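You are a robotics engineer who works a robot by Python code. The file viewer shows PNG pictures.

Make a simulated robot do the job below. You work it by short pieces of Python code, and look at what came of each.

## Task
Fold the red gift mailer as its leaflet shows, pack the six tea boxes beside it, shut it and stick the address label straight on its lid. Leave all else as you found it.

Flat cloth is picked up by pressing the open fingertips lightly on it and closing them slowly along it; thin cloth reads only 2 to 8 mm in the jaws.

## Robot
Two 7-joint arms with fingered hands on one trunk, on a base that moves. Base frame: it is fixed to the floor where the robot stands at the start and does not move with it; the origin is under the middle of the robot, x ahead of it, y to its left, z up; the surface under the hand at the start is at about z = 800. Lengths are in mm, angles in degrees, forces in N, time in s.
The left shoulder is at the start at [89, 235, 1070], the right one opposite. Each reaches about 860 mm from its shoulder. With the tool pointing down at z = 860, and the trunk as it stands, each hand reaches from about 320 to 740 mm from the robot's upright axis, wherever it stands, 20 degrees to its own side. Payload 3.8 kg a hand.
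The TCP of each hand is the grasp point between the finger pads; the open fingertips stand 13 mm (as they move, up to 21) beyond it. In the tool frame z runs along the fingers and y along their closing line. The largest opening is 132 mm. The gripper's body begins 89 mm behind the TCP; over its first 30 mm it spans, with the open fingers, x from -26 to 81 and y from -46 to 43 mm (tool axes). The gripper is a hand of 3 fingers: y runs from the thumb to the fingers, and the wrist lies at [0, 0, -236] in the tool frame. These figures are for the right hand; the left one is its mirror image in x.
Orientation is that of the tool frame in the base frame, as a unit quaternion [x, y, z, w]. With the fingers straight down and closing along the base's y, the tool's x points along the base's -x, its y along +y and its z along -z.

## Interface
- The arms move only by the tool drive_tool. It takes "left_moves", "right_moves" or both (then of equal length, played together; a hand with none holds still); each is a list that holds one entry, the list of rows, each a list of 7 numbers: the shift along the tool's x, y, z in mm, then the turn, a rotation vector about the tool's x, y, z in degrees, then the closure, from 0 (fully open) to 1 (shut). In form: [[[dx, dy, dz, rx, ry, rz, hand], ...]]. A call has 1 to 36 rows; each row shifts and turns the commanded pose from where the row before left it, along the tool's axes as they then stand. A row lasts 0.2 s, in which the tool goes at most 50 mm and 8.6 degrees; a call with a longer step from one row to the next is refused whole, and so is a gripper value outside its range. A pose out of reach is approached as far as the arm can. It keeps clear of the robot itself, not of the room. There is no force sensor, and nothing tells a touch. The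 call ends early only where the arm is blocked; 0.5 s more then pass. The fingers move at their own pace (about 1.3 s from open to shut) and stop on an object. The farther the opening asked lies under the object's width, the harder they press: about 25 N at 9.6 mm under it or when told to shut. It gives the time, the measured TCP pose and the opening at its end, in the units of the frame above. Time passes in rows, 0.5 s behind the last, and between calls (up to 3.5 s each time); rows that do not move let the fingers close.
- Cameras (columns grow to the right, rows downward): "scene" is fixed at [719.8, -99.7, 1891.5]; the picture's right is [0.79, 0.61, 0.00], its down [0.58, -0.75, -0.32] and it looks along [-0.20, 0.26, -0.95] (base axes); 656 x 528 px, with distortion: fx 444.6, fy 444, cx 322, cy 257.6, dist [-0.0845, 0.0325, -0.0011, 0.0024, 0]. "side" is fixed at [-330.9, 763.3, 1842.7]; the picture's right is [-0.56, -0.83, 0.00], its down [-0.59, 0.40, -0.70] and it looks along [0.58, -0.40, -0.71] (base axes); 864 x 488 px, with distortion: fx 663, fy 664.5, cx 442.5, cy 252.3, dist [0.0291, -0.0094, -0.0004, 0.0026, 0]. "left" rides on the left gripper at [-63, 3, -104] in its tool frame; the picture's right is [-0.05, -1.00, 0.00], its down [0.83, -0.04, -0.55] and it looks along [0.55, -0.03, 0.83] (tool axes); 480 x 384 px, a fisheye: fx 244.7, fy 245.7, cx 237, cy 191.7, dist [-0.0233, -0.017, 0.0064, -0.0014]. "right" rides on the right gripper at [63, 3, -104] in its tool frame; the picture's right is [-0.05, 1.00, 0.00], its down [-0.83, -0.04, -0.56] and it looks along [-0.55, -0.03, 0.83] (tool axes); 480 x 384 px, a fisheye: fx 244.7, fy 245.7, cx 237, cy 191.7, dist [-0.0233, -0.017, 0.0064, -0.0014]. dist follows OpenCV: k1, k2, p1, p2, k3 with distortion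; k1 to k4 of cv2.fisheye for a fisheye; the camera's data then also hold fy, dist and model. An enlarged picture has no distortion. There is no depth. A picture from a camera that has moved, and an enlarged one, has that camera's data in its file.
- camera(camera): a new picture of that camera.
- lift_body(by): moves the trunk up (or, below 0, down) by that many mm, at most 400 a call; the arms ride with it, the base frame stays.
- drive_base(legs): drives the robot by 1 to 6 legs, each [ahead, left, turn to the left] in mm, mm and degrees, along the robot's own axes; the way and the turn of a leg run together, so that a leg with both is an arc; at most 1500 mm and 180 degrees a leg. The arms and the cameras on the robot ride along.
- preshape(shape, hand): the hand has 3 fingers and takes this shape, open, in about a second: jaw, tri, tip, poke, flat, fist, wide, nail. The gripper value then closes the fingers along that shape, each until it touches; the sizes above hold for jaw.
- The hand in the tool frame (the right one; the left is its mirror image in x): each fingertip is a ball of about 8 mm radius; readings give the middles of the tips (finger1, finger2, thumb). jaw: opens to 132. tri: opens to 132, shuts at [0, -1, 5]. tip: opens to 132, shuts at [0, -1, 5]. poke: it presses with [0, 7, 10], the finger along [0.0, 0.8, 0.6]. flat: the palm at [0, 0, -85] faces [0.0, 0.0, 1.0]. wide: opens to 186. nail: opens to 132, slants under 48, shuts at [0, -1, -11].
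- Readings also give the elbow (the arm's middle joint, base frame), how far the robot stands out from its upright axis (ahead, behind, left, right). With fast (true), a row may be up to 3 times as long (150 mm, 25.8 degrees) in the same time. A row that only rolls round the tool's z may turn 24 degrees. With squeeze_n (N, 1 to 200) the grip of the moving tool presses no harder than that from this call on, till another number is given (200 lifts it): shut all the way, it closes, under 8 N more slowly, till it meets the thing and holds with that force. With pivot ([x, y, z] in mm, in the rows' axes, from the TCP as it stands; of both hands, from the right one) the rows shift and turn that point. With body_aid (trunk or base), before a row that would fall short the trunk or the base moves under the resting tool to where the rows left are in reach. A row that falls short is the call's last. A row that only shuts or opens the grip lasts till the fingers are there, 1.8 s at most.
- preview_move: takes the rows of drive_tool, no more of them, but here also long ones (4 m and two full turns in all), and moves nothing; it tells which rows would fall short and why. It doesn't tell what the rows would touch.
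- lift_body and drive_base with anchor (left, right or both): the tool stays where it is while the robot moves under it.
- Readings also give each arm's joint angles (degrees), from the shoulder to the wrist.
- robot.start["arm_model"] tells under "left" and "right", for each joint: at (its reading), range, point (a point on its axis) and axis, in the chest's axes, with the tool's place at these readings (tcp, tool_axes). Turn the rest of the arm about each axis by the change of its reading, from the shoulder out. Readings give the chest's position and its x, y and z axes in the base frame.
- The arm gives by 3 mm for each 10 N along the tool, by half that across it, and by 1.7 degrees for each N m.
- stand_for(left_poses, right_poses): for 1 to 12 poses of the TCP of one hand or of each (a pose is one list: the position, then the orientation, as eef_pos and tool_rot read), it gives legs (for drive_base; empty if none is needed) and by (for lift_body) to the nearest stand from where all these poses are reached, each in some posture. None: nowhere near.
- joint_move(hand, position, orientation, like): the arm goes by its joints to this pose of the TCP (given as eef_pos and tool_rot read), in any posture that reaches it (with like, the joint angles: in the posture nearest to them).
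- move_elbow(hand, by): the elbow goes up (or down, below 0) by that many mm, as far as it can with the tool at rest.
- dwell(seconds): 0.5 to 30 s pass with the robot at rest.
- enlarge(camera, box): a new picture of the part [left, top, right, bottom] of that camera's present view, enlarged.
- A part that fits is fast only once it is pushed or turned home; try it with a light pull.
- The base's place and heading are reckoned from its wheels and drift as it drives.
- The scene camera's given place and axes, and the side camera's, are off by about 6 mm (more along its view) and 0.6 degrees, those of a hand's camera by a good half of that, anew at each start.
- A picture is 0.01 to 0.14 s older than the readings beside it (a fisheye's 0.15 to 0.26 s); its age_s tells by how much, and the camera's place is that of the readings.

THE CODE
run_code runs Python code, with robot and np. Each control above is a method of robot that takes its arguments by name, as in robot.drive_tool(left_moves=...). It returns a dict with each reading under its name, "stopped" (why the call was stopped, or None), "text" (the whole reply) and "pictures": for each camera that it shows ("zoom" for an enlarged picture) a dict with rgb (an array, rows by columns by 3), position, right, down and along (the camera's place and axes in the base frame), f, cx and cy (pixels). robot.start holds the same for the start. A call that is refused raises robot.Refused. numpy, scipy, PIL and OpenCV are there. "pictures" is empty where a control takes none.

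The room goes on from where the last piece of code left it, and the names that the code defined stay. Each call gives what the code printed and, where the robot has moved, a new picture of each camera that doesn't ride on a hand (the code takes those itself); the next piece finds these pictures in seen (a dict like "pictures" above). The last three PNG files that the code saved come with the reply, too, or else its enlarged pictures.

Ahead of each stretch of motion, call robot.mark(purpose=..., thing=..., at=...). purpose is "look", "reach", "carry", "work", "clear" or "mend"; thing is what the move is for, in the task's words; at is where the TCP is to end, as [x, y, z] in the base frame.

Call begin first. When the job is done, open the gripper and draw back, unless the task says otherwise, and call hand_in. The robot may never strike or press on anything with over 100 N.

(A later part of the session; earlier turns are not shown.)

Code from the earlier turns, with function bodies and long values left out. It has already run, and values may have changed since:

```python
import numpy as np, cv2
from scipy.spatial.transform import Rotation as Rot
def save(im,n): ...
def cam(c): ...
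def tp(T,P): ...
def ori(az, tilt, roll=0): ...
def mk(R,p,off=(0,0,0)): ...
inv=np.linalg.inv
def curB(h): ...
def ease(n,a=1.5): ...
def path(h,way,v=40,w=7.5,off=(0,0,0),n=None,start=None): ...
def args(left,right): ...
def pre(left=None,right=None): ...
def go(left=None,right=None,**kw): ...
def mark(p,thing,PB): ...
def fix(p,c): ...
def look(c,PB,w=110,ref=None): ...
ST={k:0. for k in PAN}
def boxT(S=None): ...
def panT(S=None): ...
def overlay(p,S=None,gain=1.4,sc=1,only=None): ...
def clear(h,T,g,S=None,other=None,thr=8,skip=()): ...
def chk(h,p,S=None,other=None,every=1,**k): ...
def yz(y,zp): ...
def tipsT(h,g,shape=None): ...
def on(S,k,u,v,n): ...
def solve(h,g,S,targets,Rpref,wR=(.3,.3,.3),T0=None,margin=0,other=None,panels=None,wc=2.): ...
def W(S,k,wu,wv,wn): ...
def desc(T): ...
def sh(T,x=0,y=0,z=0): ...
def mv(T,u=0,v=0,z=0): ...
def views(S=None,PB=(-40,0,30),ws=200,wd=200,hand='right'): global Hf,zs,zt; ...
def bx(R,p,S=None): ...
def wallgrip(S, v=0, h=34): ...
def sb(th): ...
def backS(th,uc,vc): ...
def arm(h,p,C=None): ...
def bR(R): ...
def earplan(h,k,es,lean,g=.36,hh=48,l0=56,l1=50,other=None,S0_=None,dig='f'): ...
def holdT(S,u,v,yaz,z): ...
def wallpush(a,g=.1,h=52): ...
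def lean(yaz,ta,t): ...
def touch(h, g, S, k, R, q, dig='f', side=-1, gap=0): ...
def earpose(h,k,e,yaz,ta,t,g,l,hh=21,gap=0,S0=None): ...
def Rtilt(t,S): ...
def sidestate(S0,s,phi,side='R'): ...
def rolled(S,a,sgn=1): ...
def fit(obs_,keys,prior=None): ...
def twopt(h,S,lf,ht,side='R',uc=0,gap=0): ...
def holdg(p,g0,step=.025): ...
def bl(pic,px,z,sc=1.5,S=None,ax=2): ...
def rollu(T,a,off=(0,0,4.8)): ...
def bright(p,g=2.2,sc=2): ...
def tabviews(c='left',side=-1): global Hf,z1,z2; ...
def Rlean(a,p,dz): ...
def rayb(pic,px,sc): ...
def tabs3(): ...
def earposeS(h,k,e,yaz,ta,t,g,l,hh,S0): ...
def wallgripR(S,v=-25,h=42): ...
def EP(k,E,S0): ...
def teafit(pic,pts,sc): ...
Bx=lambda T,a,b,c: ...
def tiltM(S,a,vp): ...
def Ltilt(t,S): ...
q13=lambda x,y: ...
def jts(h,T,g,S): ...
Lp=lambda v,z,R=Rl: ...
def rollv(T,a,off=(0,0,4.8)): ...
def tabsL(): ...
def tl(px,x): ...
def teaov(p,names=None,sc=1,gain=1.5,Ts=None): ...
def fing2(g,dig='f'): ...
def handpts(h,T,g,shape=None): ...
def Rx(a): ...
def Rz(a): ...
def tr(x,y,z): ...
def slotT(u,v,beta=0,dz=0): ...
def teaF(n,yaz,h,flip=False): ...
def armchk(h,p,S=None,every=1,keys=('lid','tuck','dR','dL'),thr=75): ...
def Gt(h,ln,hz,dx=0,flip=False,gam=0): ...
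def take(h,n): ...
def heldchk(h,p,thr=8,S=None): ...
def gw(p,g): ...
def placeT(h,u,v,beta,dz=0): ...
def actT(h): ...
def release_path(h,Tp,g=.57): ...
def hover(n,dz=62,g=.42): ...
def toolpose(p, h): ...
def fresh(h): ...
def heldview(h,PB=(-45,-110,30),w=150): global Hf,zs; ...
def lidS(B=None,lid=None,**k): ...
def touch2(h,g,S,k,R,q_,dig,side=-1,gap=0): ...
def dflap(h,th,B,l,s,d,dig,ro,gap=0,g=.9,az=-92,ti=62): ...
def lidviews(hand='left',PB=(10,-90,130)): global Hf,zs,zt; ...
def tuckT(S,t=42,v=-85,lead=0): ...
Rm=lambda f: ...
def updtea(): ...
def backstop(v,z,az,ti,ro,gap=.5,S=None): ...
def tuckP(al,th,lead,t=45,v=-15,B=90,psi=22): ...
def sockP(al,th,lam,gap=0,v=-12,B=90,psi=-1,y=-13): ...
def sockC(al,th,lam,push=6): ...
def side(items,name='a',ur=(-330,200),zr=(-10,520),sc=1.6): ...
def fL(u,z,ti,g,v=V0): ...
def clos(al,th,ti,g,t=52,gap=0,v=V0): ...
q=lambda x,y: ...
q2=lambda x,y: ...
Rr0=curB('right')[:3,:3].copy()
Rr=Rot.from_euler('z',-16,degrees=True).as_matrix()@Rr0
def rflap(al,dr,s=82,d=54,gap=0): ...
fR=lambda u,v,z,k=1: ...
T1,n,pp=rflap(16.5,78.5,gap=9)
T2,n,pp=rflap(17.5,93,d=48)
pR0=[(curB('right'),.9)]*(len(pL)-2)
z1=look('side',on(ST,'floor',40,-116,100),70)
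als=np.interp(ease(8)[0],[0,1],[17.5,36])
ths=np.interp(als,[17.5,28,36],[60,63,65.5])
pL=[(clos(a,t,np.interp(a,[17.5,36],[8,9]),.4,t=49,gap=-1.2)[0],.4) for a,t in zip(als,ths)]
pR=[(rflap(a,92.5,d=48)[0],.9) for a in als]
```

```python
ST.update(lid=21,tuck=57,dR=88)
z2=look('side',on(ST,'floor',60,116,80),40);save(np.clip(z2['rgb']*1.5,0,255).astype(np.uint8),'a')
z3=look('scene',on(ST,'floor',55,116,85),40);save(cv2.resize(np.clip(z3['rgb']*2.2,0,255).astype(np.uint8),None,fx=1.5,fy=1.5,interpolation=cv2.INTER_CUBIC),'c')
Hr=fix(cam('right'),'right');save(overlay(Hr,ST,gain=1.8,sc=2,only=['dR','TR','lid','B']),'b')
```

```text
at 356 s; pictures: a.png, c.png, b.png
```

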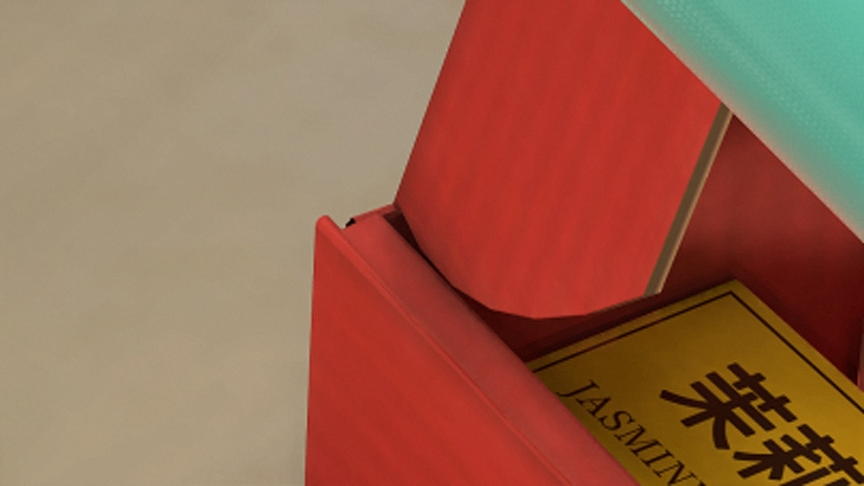

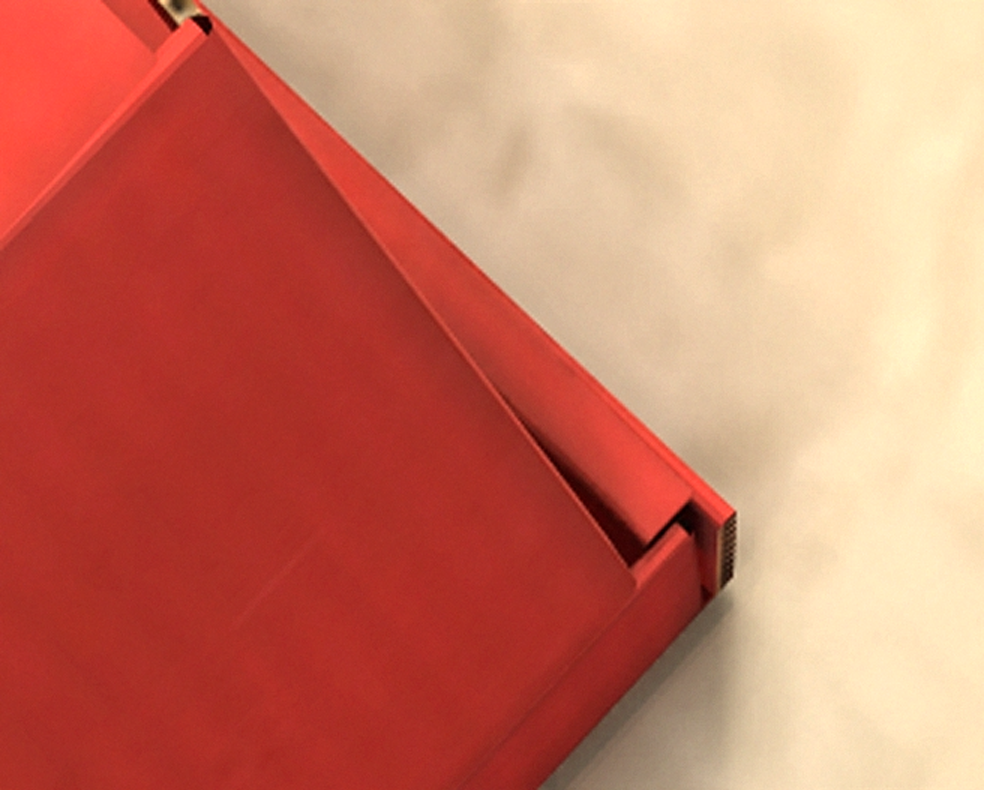

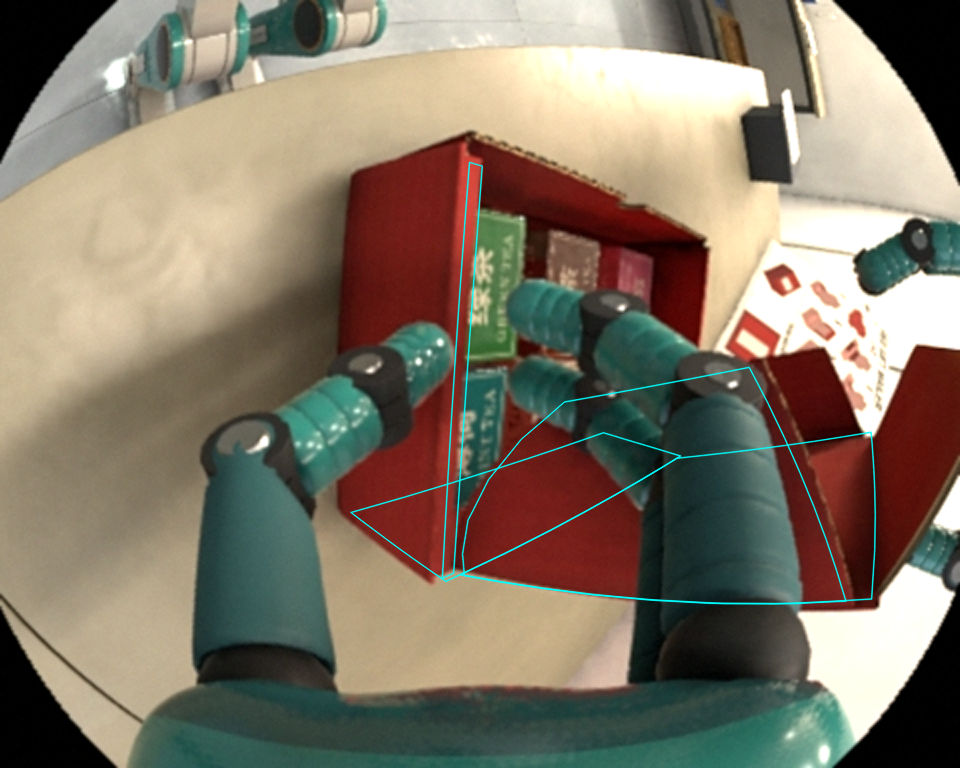

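```python
def rdual(al,th,dr,g=.4,t=45,vf=-78,s=103,d=46,gapf=0,gapt=0,Rp=None):
    S=lidS(90,al,tuck=th,dR=dr);Ts=panT(S)
    Pf=on(S,'tuck',306.6+t,vf,-10.2-gapf);Pt=on(S,'dR',152.5+s,-112.2-d,-10.2-gapt)
    Rp=Rot.from_rotvec(-boxT()[:3,1]*np.radians((al-17)*.7)).as_matrix()@bR(ori(100,60))
    Wf=np.diag([1,.15,1])@Ts['tuck'][:3,:3].T;Wt=np.diag([.1,.3,1.5])@Ts['dR'][:3,:3].T
    T=solve('right',g,S,[('f1',Pf,Wf),('th',Pt,Wt)],Rp,wR=(.1,.1,.1),panels=['lid'],margin=3)
    return T,S
for a in ((9.5,56.5,79),(9.5,56.5,91),(17,60,91),(27,63,91),(45,68,91)):
    T,S=rdual(*a);tt=tipsT('right',.4)
    print(a,desc(T),'f1',(tp(inv(panT(S)['tuck']),tp(T,tt['f1']))-[306.6,0,0]).round(),'th',(tp(inv(panT(S)['dR']),tp(T,tt['th']))-[152.5,-112.2,0]).round(),clear('right',T,.4,S,thr=8,skip=('other',)))
RL=Rot.from_rotvec(boxT()[:3,0]*np.radians(-27)).as_matrix()@bR(ori(0,9,180))
def lflap(al,dl,g=.4,s=95,d=48,gap=0):
    S=lidS(90,al,dL=dl);return touch('left',g,S,'dL',RL,(152.5+s,112.2+d),'f2',gap=gap)+(S,)
for a in ((9.5,83),(9.5,92),(27,92),(36,92)):
    T,n,pp,S=lflap(*a);print(a,desc(T),n,pp,clear('left',T,.4,S,thr=15,skip=('other',)),tp(inv(boxT()),tp(T,tipsT('left',.4)['f2'])).round())
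print(desc(curB('right')))
```

```text
(9.5, 56.5, 79) tcp [-100. -203.  214.] tilt 59 toward 79 yaz 56 f1 [ 45. -80. -10.] th [106. -46. -10.] {'tuck:f1tip': -0.0, 'tuck:f1d': 4.6, 'tuck:f2tip': 5.5, 'dR:thtip': 1.3, 'dR:thd': 6.0}
(9.5, 56.5, 91) tcp [ -99. -197.  211.] tilt 64 toward 79 yaz 52 f1 [ 45. -78. -10.] th [102. -46. -10.] {'tuck:f1tip': -0.0, 'tuck:f1d': 4.4, 'tuck:f2tip': 5.2, 'dR:thtip': 1.3, 'dR:thd': 6.0}
(17, 60, 91) tcp [-115. -190.  201.] tilt 62 toward 76 yaz 68 f1 [ 45. -77. -10.] th [100. -46. -10.] {'tuck:f1tip': 0.0, 'tuck:f1d': 4.5, 'tuck:f2tip': 3.9, 'dR:thtip': 1.4, 'dR:thd': 6.0}
(27, 63, 91) tcp [-134. -181.  184.] tilt 60 toward 72 yaz 86 f1 [ 45. -77. -10.] th [ 98. -46. -10.] {'tuck:f1tip': 0.0, 'tuck:f1d': 4.6, 'tuck:f2tip': 2.7, 'tuck:f2d': 7.3, 'dR:thtip': 1.4, 'dR:thd': 6.0}
(45, 68, 91) tcp [-159. -169.  146.] tilt 57 toward 63 yaz 108 f1 [ 45. -76. -10.] th [ 95. -46. -10.] {'tuck:f1tip': 0.1, 'tuck:f1d': 4.7, 'tuck:f2tip': 0.5, 'tuck:f2d': 5.1, 'dR:thtip': 1.4, 'dR:thd': 5.9}
(9.5, 83) tcp [ 39.  12. 165.] tilt 28 toward -95 yaz 160 f2tip [248. 160. -10.] {'dL:f2tip': -0.0, 'dL:f2d': 1.6, 'dL:f2m': 4.7} [ 18. 128. 159.]
(9.5, 92) tcp [ 34.   6. 165.] tilt 28 toward -95 yaz 160 f2tip [247. 160. -10.] {'dL:f2tip': 0.0, 'dL:f2d': 2.0, 'dL:f2m': 6.4} [ 16. 121. 158.]
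(27, 92) tcp [ 14.  15. 142.] tilt 28 toward -95 yaz 160 f2tip [248. 160. -10.] {'dL:f2tip': 0.0, 'dL:f2d': 2.0, 'dL:f2m': 6.2} [ -6. 121. 135.]
(36, 92) tcp [  6.  19. 128.] tilt 28 toward -95 yaz 160 f2tip [248. 160. -10.] {'dL:f2tip': 0.0, 'dL:f2d': 1.9, 'dL:f2m': 6.0} [-15. 121. 121.]
tcp [-150. -215.  106.] tilt 47 toward 96 yaz 76
at 356 s; pictures: none, as the robot has not moved
```

```python
GL=.1
Sr=lidS(90,9.5,tuck=56.5,dR=79,dL=83)
def fLk(u,v,z,k,g=GL): return mk(Rot.from_rotvec(boxT()[:3,0]*np.radians(-27*k)).as_matrix()@bR(ori(0,9,180)),tp(boxT(),[u,v,z]),tipsT('left',g)['f2'])
TL1=lflap(9.5,83,g=GL,gap=9)[0]
pL=path('left',[(fLk(-56,-34,198,0),GL),(fLk(-50,50,195,.35),GL),(fLk(-32,138,178,.8),GL),(TL1,GL)],v=26,w=5)
TR1=rdual(9.5,56.5,79,gapf=13,gapt=8)[0]
Tc=curB('right');Ta=Bx(Tc,0,-26,10);Tb=Bx(TR1,0,-62,-12);Tb[:3,:3]=Rot.from_rotvec(.6*Rot.from_matrix(TR1[:3,:3]@Tc[:3,:3].T).as_rotvec()).as_matrix()@Tc[:3,:3]
pR=path('right',[(Ta,.8),(Tb,.45),(Bx(TR1,0,-28,4),.4),(TR1,.4)],v=22,w=5,n=len(pL))
print(len(pL),len(pR))
chk('left',pL,Sr,thr=7,other=pR);print();chk('right',pR,Sr,thr=7,other=pL);print();chk('right',pR[:4],lidS(90,20,tuck=56.5,dR=79),thr=7,other=pL)
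A=armchk('left',pL,Sr,every=4);A=armchk('right',pR,Sr,every=4)
r=pre(pL,pR)
```

```text
14 14
0 {'lid:thtip': 5.6, 'lid:thd': 4.8, 'tuck:thtip': 6.5, 'tuck:thd': -8.9, 'tuck:thm': -8.5}
1 {'lid:thtip': -8.0, 'lid:thd': -8.3, 'lid:thm': 3.9, 'tuck:thtip': -0.1, 'tuck:thd': -7.2, 'tuck:thm': -0.5}

0 {'dR:f2d': 3.2, 'dR:f2m': -0.9, 'dR:f2p': 4.2}

0 {'dR:f2tip': -0.3, 'dR:f2d': -5.2, 'dR:f2m': -5.7}
0 [135  28 -68  92 -79  95  71] elb [-129  195  393] wr [-134 -100  444] 0.0 {}
4 [130  35 -67  91 -79  93  63] elb [-122  240  378] wr [-82 -48 445] 0.0 {}
8 [119  52 -61  95 -75  88  51] elb [-132  342  339] wr [-22  78 426] 0.0 {}
12 [112  50 -58  79 -72  84  34] elb [-127  343  300] wr [ 65 128 380] 0.0 {}
13 [112  48 -59  76 -72  84  33] elb [-125  336  298] wr [ 72 125 376] 0.0 {}
0 [ 23  96   5 122 136 -65 -54] elb [-383 -560  280] wr [-135 -394  269] 0.0 {}
4 [ 13  91  25 118 138 -76 -50] elb [-404 -564  263] wr [-140 -434  313] 0.0 {}
8 [ 13  91  33 113 141 -76 -41] elb [-404 -564  266] wr [-140 -455  356] 0.0 {}
12 [ 16  97  27 119 143 -59 -35] elb [-392 -560  295] wr [-140 -410  355] 0.0 {}
13 [ 17  98  25 119 144 -58 -36] elb [-390 -559  301] wr [-138 -405  353] 0.0 {}
every row is in reach
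left fingertips at the last pose, as now bent (base frame): [[626.0, 26.0, 954.0], [624.0, 5.0, 964.0], [722.0, 14.0, 973.0]]
right fingertips at the last pose, as now bent (base frame): [[579.0, -236.0, 1040.0], [602.0, -236.0, 1034.0], [584.0, -254.0, 1013.0]]
at 356 s; pictures: scene, side
```

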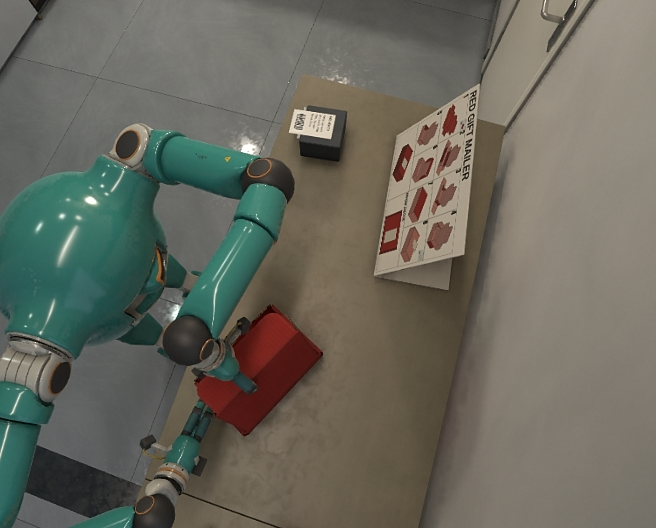

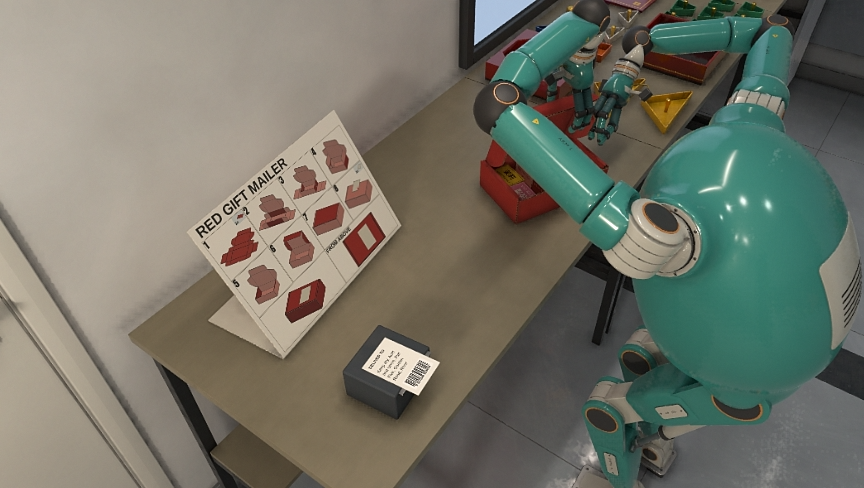

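```python
p1=path('left',[(fLk(-54,-38,200,0),GL)],n=3)
pL=p1+path('left',[(fLk(-50,50,197,.35),GL),(fLk(-32,138,178,.8),GL),(TL1,GL)],v=26,w=5,start=p1[-1])
pR=path('right',[(Ta,.8),(Tb,.45),(Bx(TR1,0,-28,4),.4),(TR1,.4)],v=22,w=5,n=len(pL))
mark('mend','both dust flaps of the mailer lid',TL1)
r=go(pL,pR)
ST.update(lid=9.5,tuck=56.5,dR=79,dL=83)
lidviews('right',on(ST,'lid',240,0,0))
```

```text
t 359.7
left tcp [ 63.   12.9 166.9] err [ 0.7 -0.2 -1.4] rot [ 0.2  0.3 -0.1] w 119.4 
   tips [[3.6, 43.8, 148.3], [-4.5, 23.8, 158.2], [125.9, -12.3, 173.0]] tool [[-12.0, 68.2, 4.5], [11.7, 67.7, 5.6], [0.4, -68.0, 3.7]] 
   q [112.  48. -58.  75. -73.  84.  32.] elbow [-123.  333.  299.]
right tcp [-102.1 -210.3  225.1] err [-1.5 -0.3 -0.9] rot [-0.1 -0.2 -0. ] w 78.8 
   tips [[-94.4, -180.1, 263.9], [-73.5, -188.6, 258.0], [-119.4, -229.6, 182.8]] tool [[11.6, 48.1, 5.1], [-11.7, 47.0, 4.7], [0.1, -49.5, 4.2]] 
   q [ 16.  98.  25. 119. 144. -58. -36.] elbow [-392. -561.  302.]
at 360 s; pictures: scene, side, a.png, b.png, c.png
```

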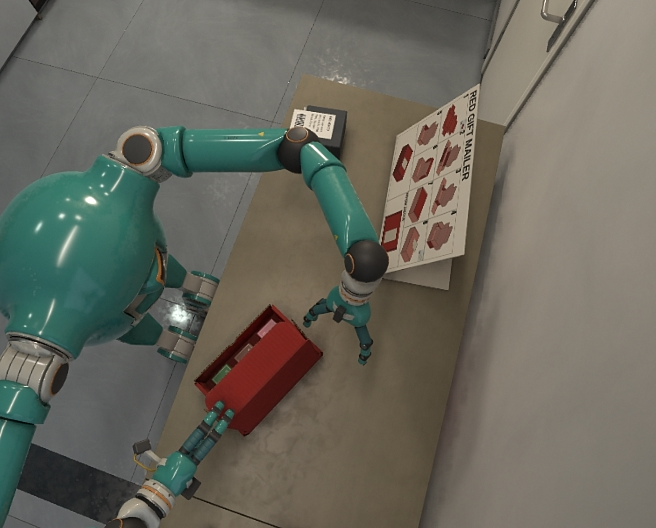

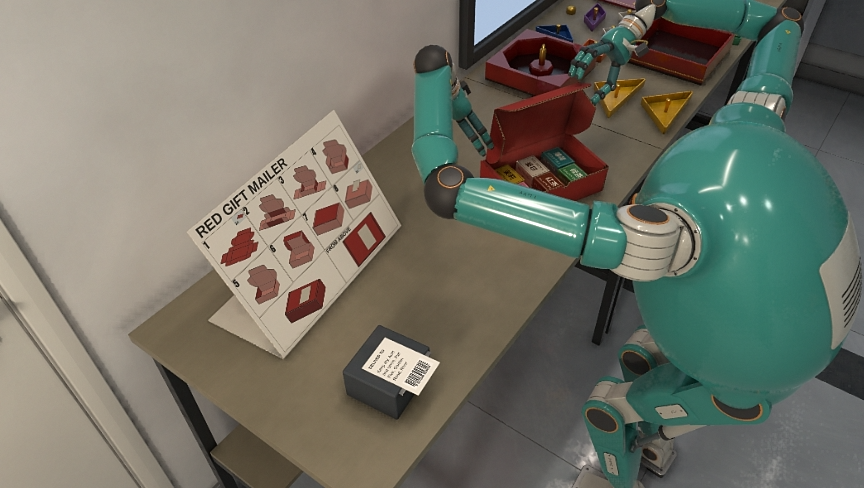

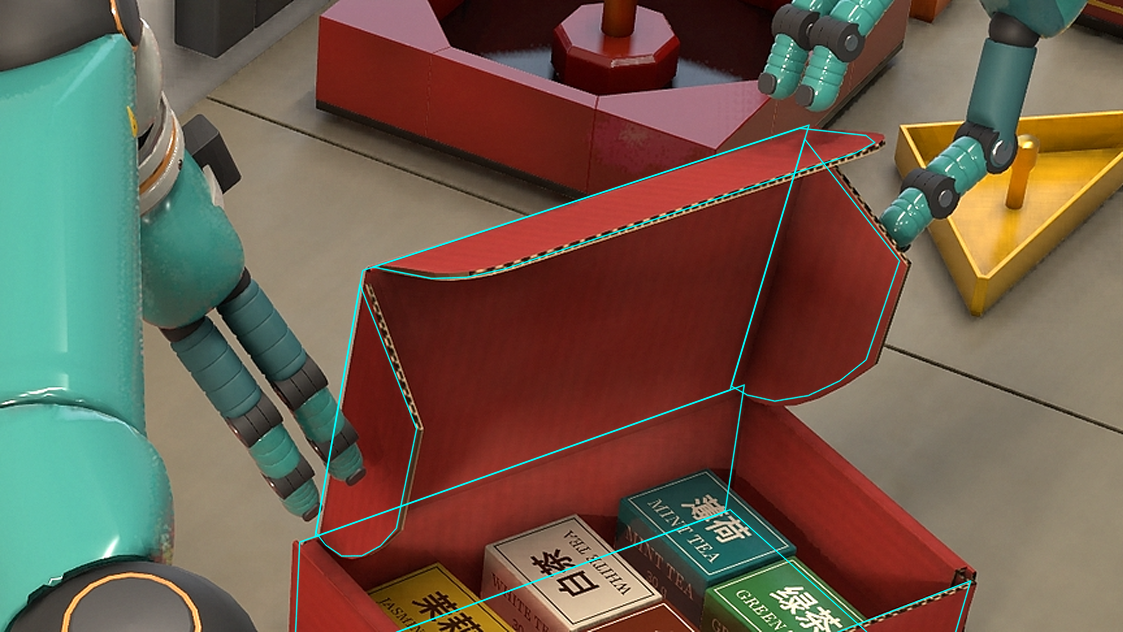

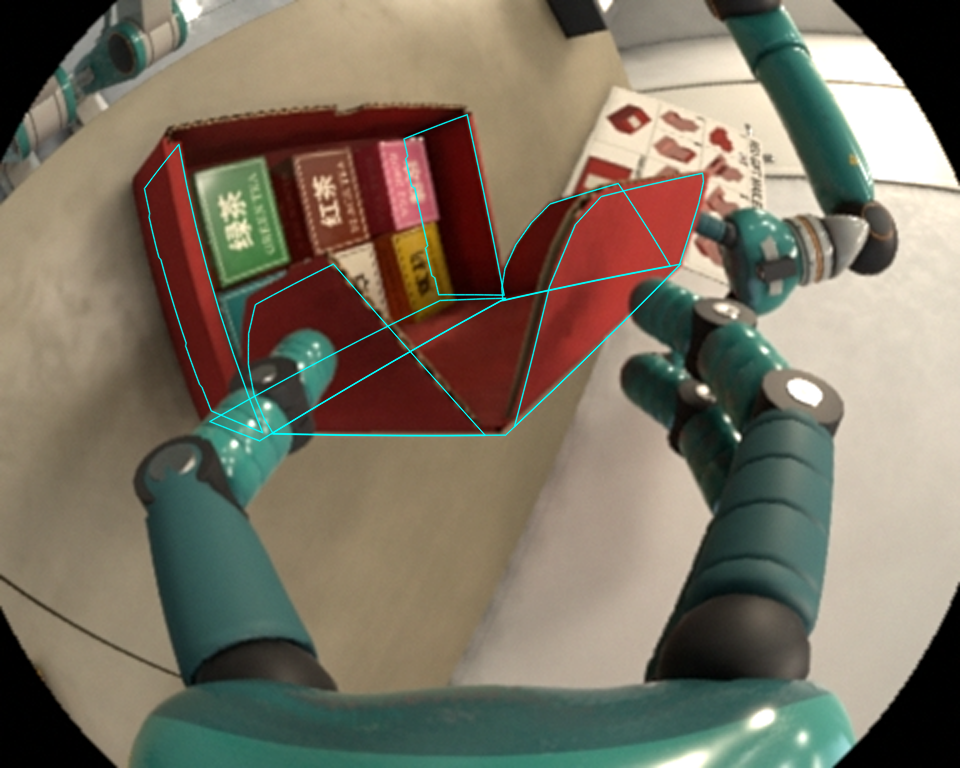

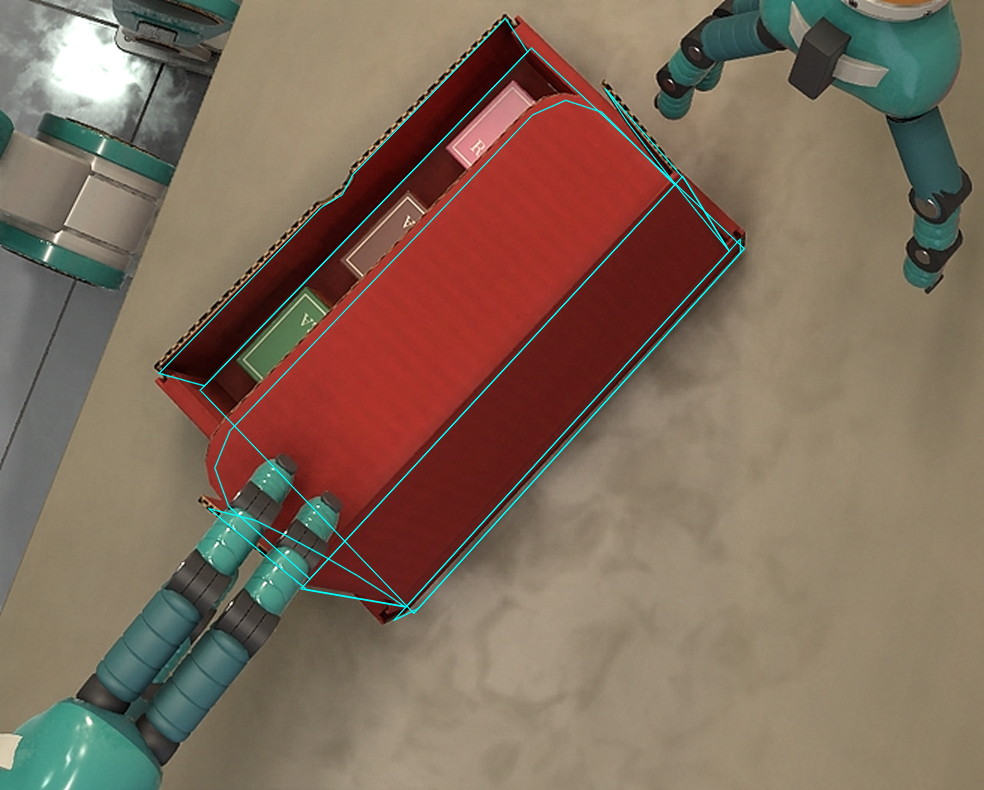

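```python
thf=lambda a:np.interp(a,[10,17.5,28,36,50],[56.5,59.5,62.5,65,68])
def both(a,dl=92.5,dr=94.5,gf=-1.): return (lflap(a,dl,g=GL,s=95,d=47)[0],GL),(rdual(a,thf(a),dr,gapf=gf,d=44)[0],.4)
l0,r0=both(10,gf=1.5)
pL=path('left',[l0],n=5);pR=path('right',[r0],n=5)
for a in np.interp(ease(8)[0],[0,1],[10,29]):
    l_,r_=both(a);pL.append(l_);pR.append(r_)
r=pre(pL,pR)
mark('work','mailer lid and its dust flaps',pR[-1][0])
r=go(pL,pR)
ST.update(lid=29,tuck=63,dR=90,dL=91)
lidviews('right',on(ST,'lid',220,0,0))
```

```text
every row is in reach
left fingertips at the last pose, as now bent (base frame): [[578.0, 12.0, 925.0], [576.0, -9.0, 936.0], [713.0, 0.0, 950.0]]
right fingertips at the last pose, as now bent (base frame): [[523.0, -203.0, 1018.0], [547.0, -202.0, 1021.0], [554.0, -250.0, 938.0]]
t 362.8
left tcp [ 31.4   7.7 141.4] err [ 0.7 -1.3 -0.8] rot [ 0.4  0.3 -0.1] w 119.4 
   tips [[-28.0, 38.6, 123.0], [-37.1, 18.3, 132.8], [94.3, -17.6, 147.3]] tool [[-12.0, 68.2, 4.5], [12.3, 68.5, 5.8], [0.4, -68.0, 3.7]] 
   q [110.  52. -60.  86. -73.  80.  38.] elbow [-130.  352.  283.]
right tcp [-137.5 -178.3  180.2] err [-1.8 -0.1  0.4] rot [-0.2  0.3 -0.1] w 79.7 
   tips [[-148.1, -146.2, 216.7], [-125.8, -152.4, 219.7], [-135.6, -200.9, 136.0]] tool [[11.6, 48.1, 5.1], [-11.7, 47.0, 4.7], [0.1, -49.5, 4.2]] 
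   q [  6.  87.  33. 136. 125. -47. -44.] elbow [-422. -566.  241.]
at 363 s; pictures: scene, side, a.png, b.png, c.png
```

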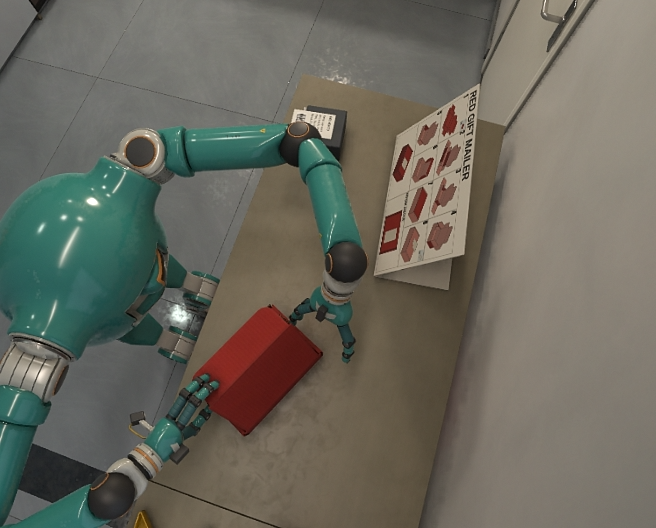

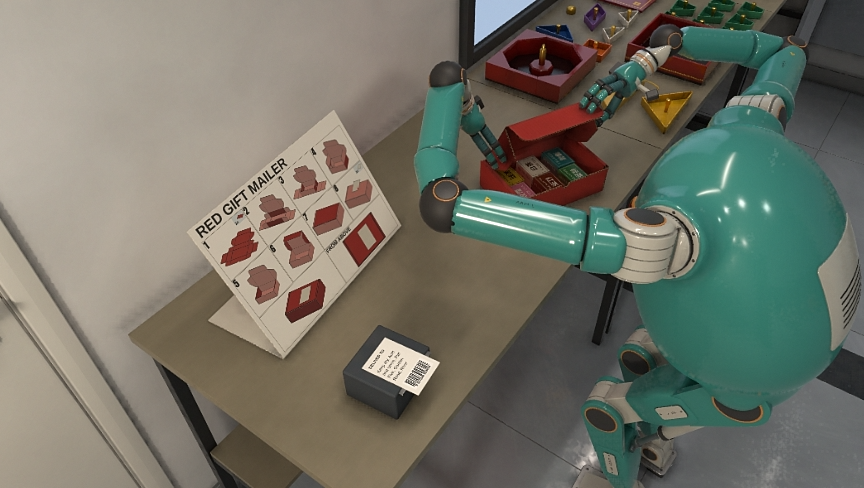

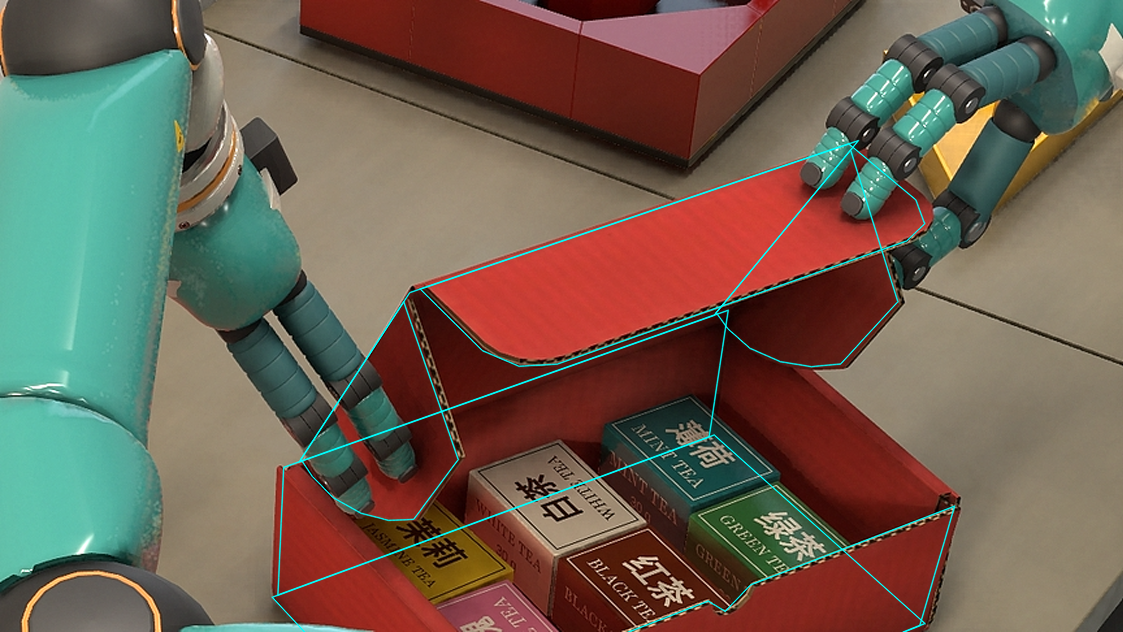

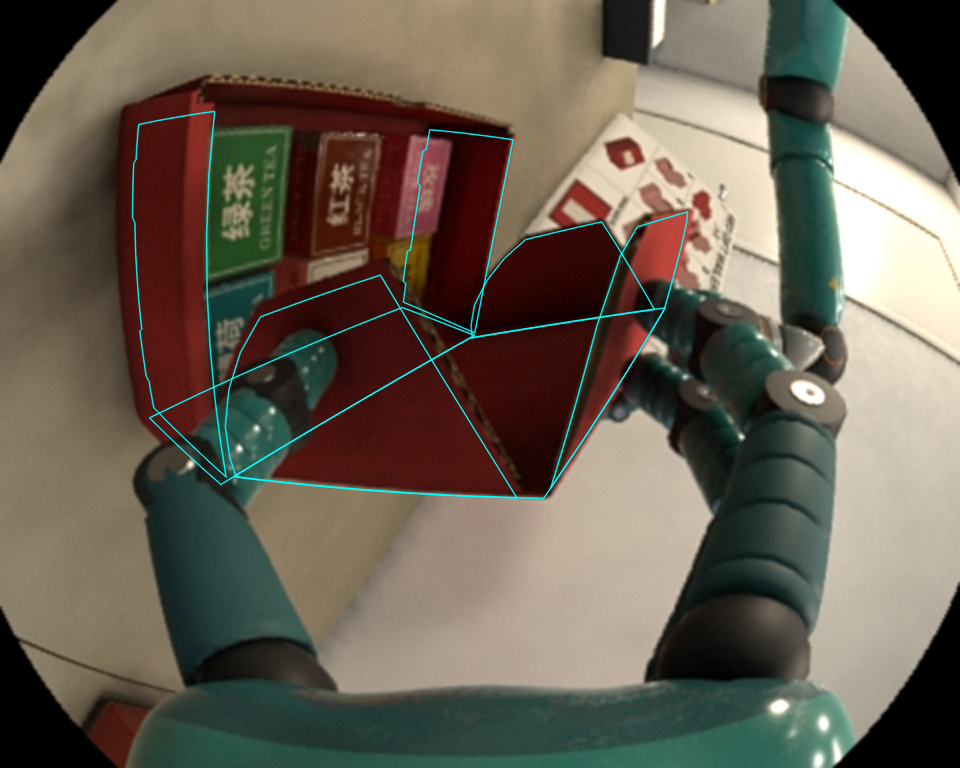

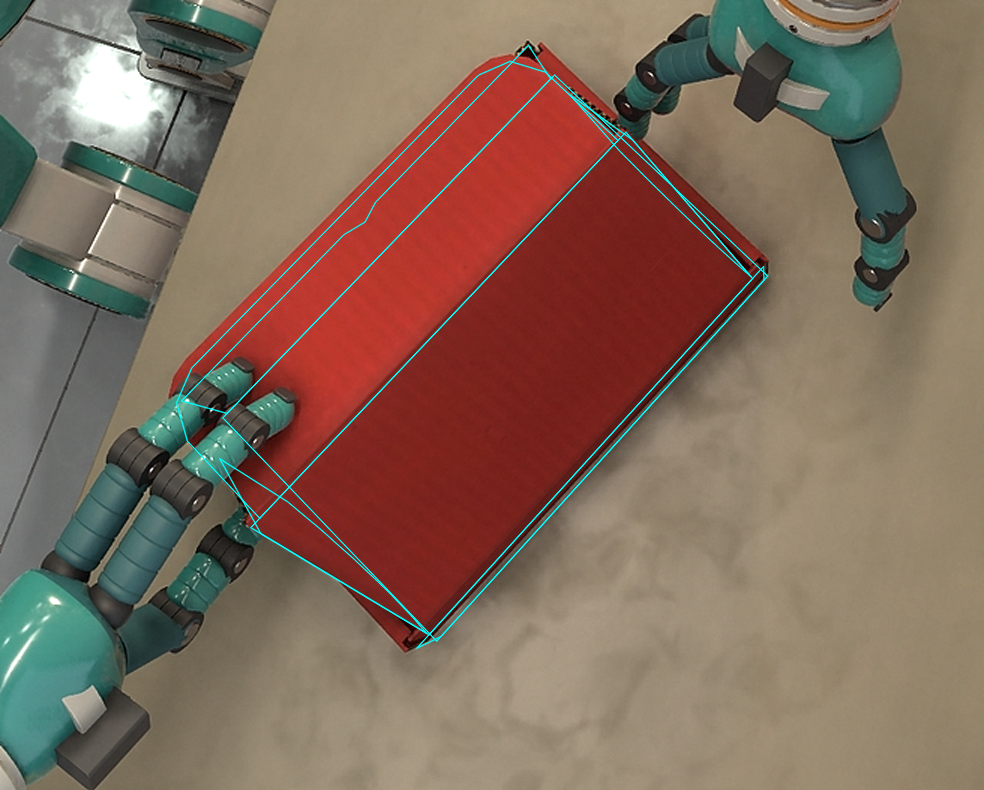

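```python
def rdual(al,th,dr,g=.4,t=45,vf=-78,s=103,d=46,gapf=0,gapt=0,Rp=None):
    S=lidS(90,al,tuck=th,dR=dr);Ts=panT(S)
    Pf=on(S,'tuck',306.6+t,vf,-10.2-gapf);Pt=on(S,'dR',152.5+s,-112.2-d,-10.2-gapt)
    Rp=Rot.from_rotvec(-boxT()[:3,1]*np.radians((al-17)*.7)).as_matrix()@bR(ori(100+max(0,al-29)*.6,60))
    Wf=np.diag([1,.15,1])@Ts['tuck'][:3,:3].T;Wt=np.diag([.1,.3,1.5])@Ts['dR'][:3,:3].T
    T=solve('right',g,S,[('f1',Pf,Wf),('th',Pt,Wt)],Rp,wR=(.1,.1,.1),panels=['lid'],margin=3)
    return T,S
V0=-5
def clos(al,th,ti,g,t=50,gap=0,v=None):
    S=lidS(90,al,tuck=th);P=on(S,'tuck',306.6+t,V0 if v is None else v,-2.2-8-gap)
    return mk(bR(ori(0,ti,180)),P,tipsT('left',g)['f']),S
pL=[];pR=[]
for a in np.interp(ease(6)[0],[0,1],[29,42]):
    l_,r_=both(a);pL.append(l_);pR.append(r_)
S42=lidS(90,42,tuck=66,dR=90,dL=88)
Tg=clos(42,66,10,.4,gap=10)[0];print(tp(inv(boxT()),tp(Tg,tipsT('left',.4)['f'])))
p2=path('left',[(fLk(-24,140,135,1),GL),(fLk(-55,138,200,.7,.2),.2),(fLk(-72,60,216,.25,.35),.35),(Tg,.4)],v=26,w=5,start=pL[-1])
chk('left',p2,S42,thr=9,other=[pR[-1]]);print(clear('right',pR[-1][0],.4,S42,thr=8,other=p2[-1]))
A=armchk('right',pR,S42,every=5);r=pre(pL+p2,pR)
```

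```text
[-77.1  -5.  191. ]
0 {'dL:f2tip': 4.7, 'dL:f2d': 7.1}
{'tuck:f1tip': -1.1, 'tuck:f1d': 3.5, 'tuck:f2tip': -0.7, 'tuck:f2d': 3.9, 'dR:thtip': -2.2, 'dR:thd': 2.2}
0 [  7  88  32 136 125 -46 -45] elb [-421 -568  242] wr [-202 -371  296] 0.0 {}
5 [  6  89  31 140 119 -46 -51] elb [-418 -567  249] wr [-213 -354  288] 0.0 {}
every row is in reach
left fingertips at the last pose, as now bent (base frame): [[477.0, -114.0, 991.0], [475.0, -138.0, 990.0], [611.0, -138.0, 1015.0]]
right fingertips at the last pose, as now bent (base frame): [[495.0, -201.0, 984.0], [517.0, -196.0, 991.0], [544.0, -250.0, 915.0]]
at 363 s; pictures: scene, side
```

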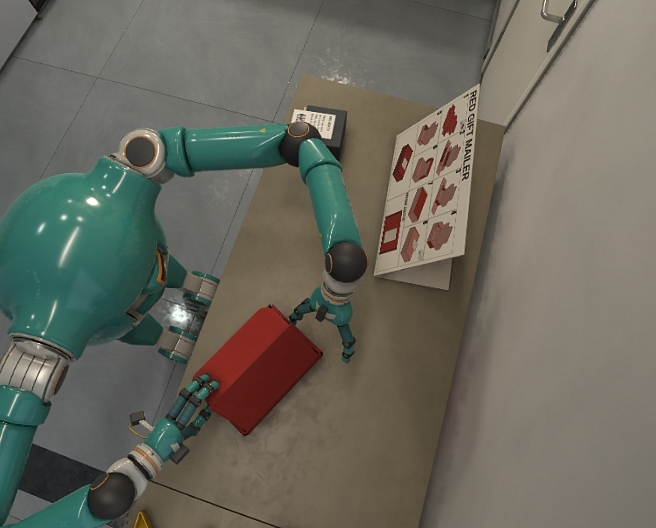

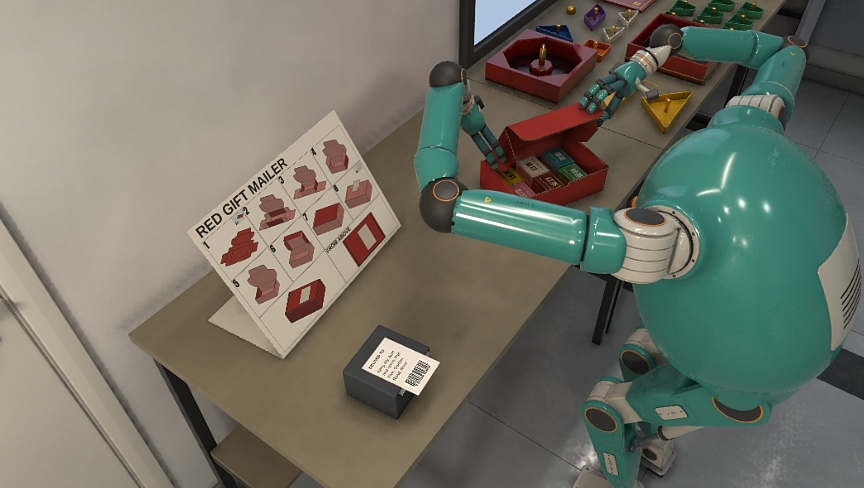

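```python
pL=[];pR=[]
for a in np.interp(ease(6)[0],[0,1],[29,42]):
    l_,r_=both(a,dr=np.interp(a,[34,42],[94.5,92]));pL.append(l_);pR.append(r_)
mark('work','mailer lid',pR[-1][0])
r=go(pL+p2,pR)
ST.update(lid=42,tuck=66,dR=88,dL=88)
lidviews('right',on(ST,'lid',220,0,0))
```

```text
t 367.1
left tcp [-108.5  -86.3  205.4] err [ 0.7 -1.   0.1] rot [-0.2  0.   0.1] w 78.4 
   tips [[-144.8, -56.9, 191.9], [-155.5, -78.7, 191.8], [-64.8, -105.7, 210.1]] tool [[-12.1, 46.8, 5.3], [12.2, 47.7, 5.4], [0.0, -47.9, 3.7]] 
   q [134.  34. -67. 100. -79.  95.  74.] elbow [-128.  224.  385.]
right tcp [-154.9 -170.6  153.9] err [-0.7 -0.5  0.5] rot [0.3 0.  0.1] w 79.7 
   tips [[-174.6, -137.0, 183.1], [-150.6, -137.6, 189.6], [-144.5, -198.4, 114.1]] tool [[12.5, 46.9, 4.1], [-12.3, 46.9, 5.9], [0.1, -49.5, 4.2]] 
   q [  6.  88.  32. 140. 119. -47. -50.] elbow [-420. -566.  247.]
at 367 s; pictures: scene, side, a.png, b.png, c.png
```

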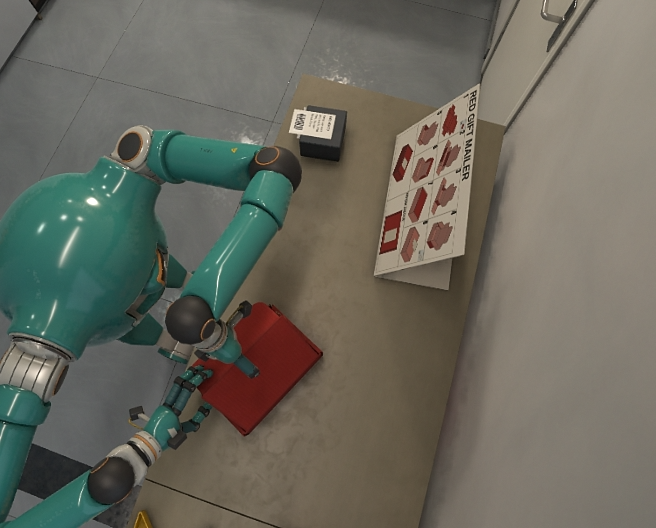

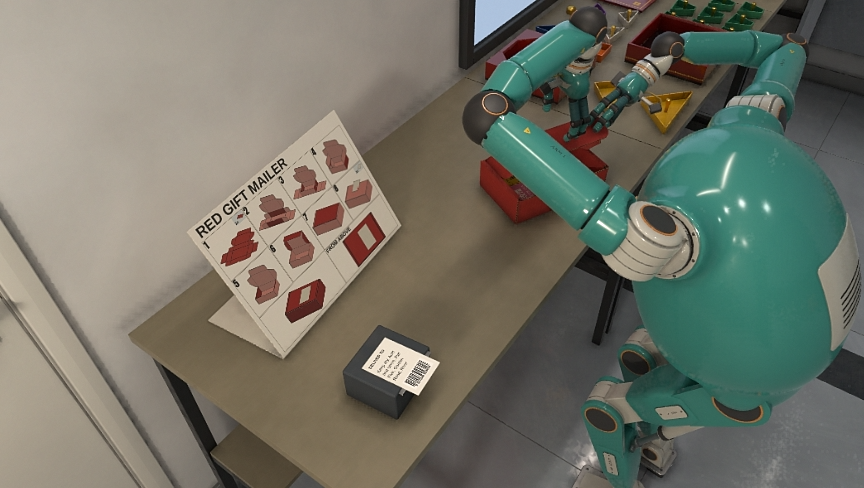

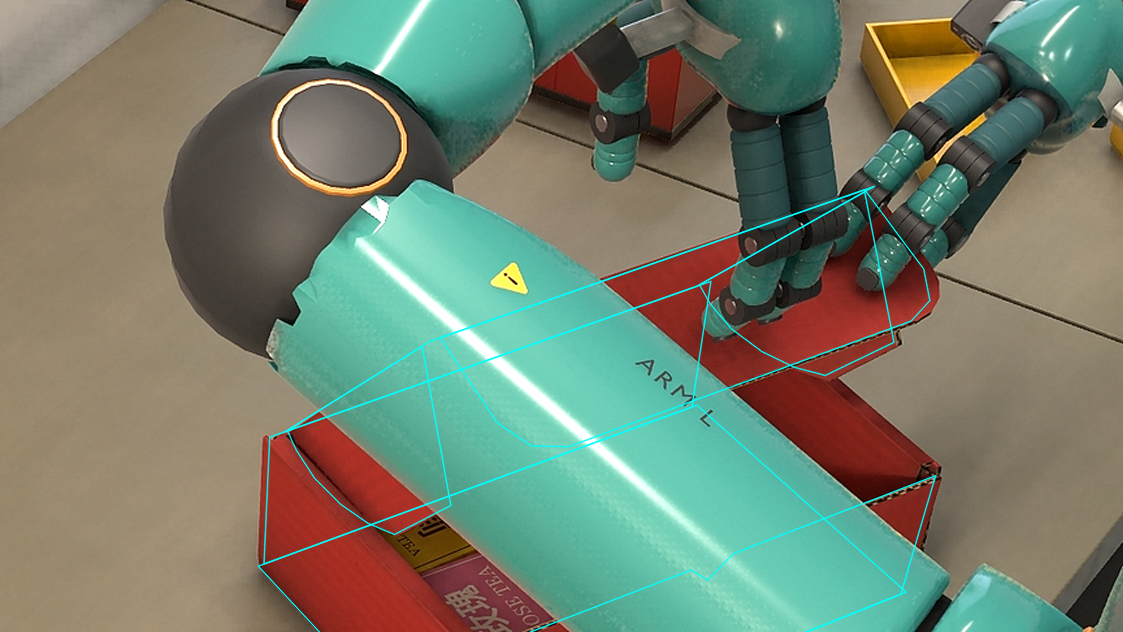

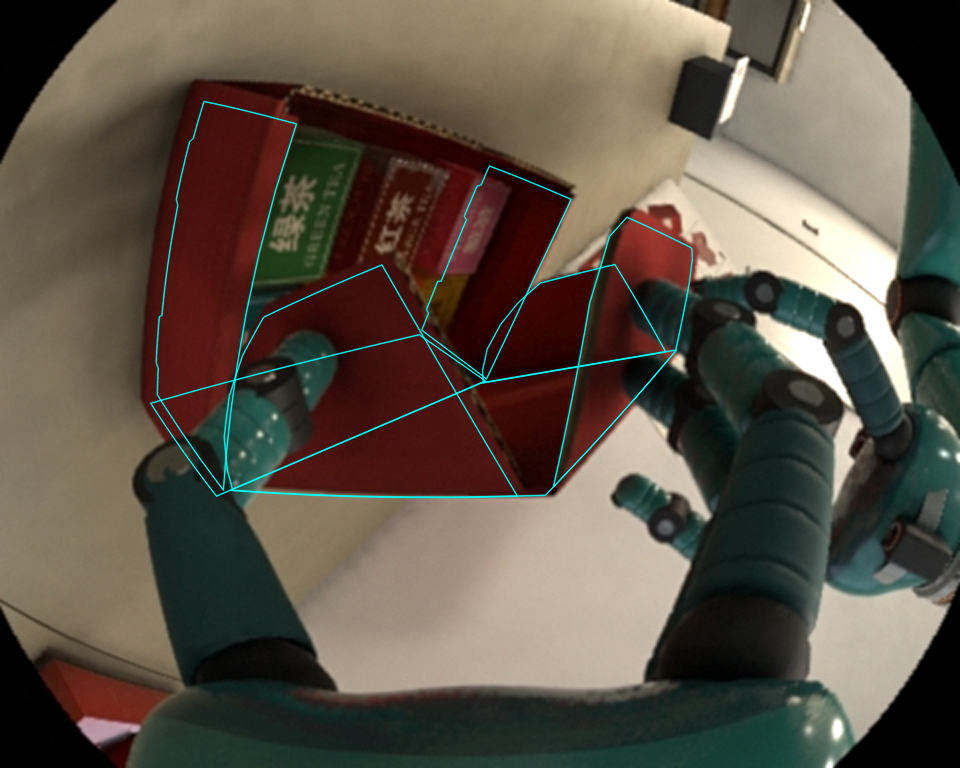

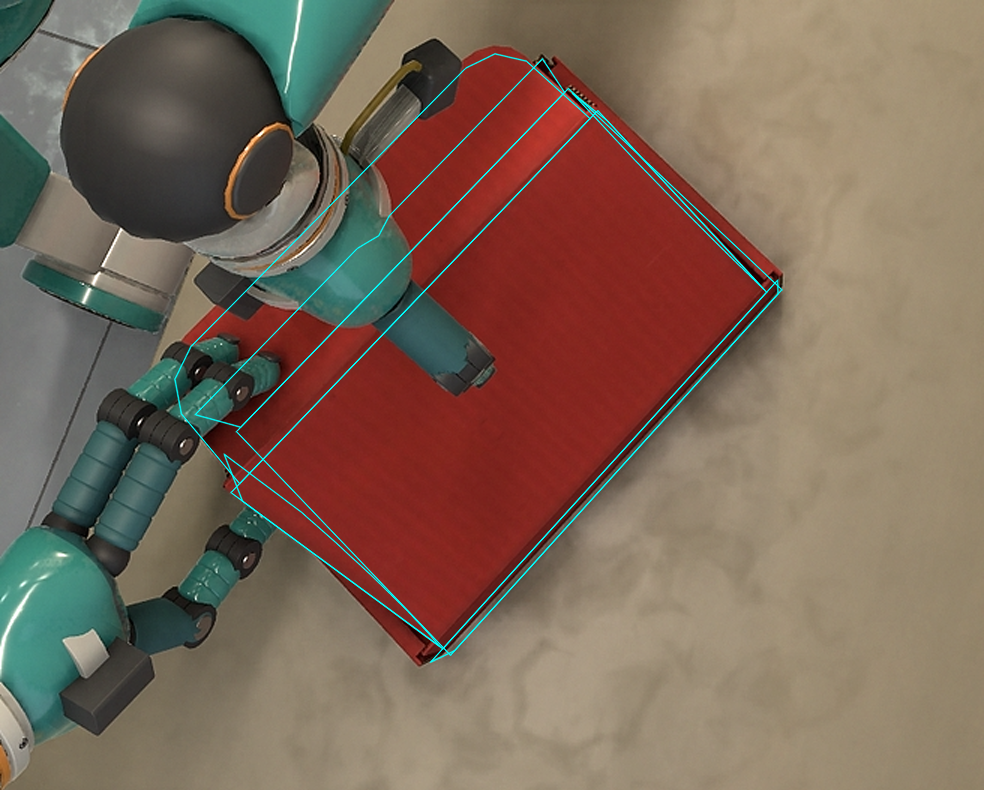

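```python
pL=path('left',[clos(42,65.5,10,.4,t=51,gap=1)[0],clos(45,66.5,11,.4,t=51,gap=-1)[0]],v=7)
f1R=lambda u,v,z,R=Rr0: mk(R,tp(boxT(),[u,v,z]),tipsT('right',.9)['f1'])
Tc=curB('right');Rm=lambda k:Rot.from_rotvec(k*Rot.from_matrix(Rr0@Tc[:3,:3].T).as_rotvec()).as_matrix()@Tc[:3,:3]
Tbs=f1R(79.8+2.2+8+3,-8,57)
pR=path('right',[(Bx(Tc,0,-16,12),.4),(Bx(Tc,14,-62,18),.5),(f1R(70,-168,128,Rm(.6)),.8),(f1R(112,-105,88,Rm(.9)),.9),(f1R(106,-25,60),.9),(Tbs,.9)],v=28,w=6)
pR=[(Tc,.4)]*len(pL)+pR;print(len(pL),len(pR))
S45=lidS(90,45,tuck=66.5);chk('right',pR[len(pL):],S45,thr=10,other=[pL[-1]])
A=armchk('right',pR,S45,every=4);r=robot.preview_move(**args(pL,pR));print(r['text'][:60])
```

```text
5 21
0 {'dR:thtip': 7.8}
14 {'B:f1tip': 9.3}
15 {'B:f1tip': 3.0, 'B:f1d': 4.0, 'B:f1m': 7.9, 'lid:f1d': 6.5, 'lid:f1m': 7.7}
0 [  6  89  31 140 118 -47 -49] elb [-418 -567  250] wr [-214 -352  291] 0.0 {}
4 [  6  89  31 140 118 -47 -49] elb [-418 -567  250] wr [-214 -352  291] 0.0 {}
8 [  2  78  44 130 126 -69 -60] elb [-454 -565  202] wr [-207 -434  308] 0.0 {}
12 [ 46  84  -5  99 129 -86 -70] elb [-330 -546  218] wr [ -50 -460  280] 0.1 {}
16 [ 73  64 -26  78 117 -98 -68] elb [-220 -469  173] wr [  62 -391  232] 0.0 {}
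20 [ 77  55 -31  77 112 -94 -62] elb [-188 -426  155] wr [  82 -309  210] 0.0 {}
every row is in reach
left fingertips at the last pose, as n
at 367 s; pictures: scene, side
```

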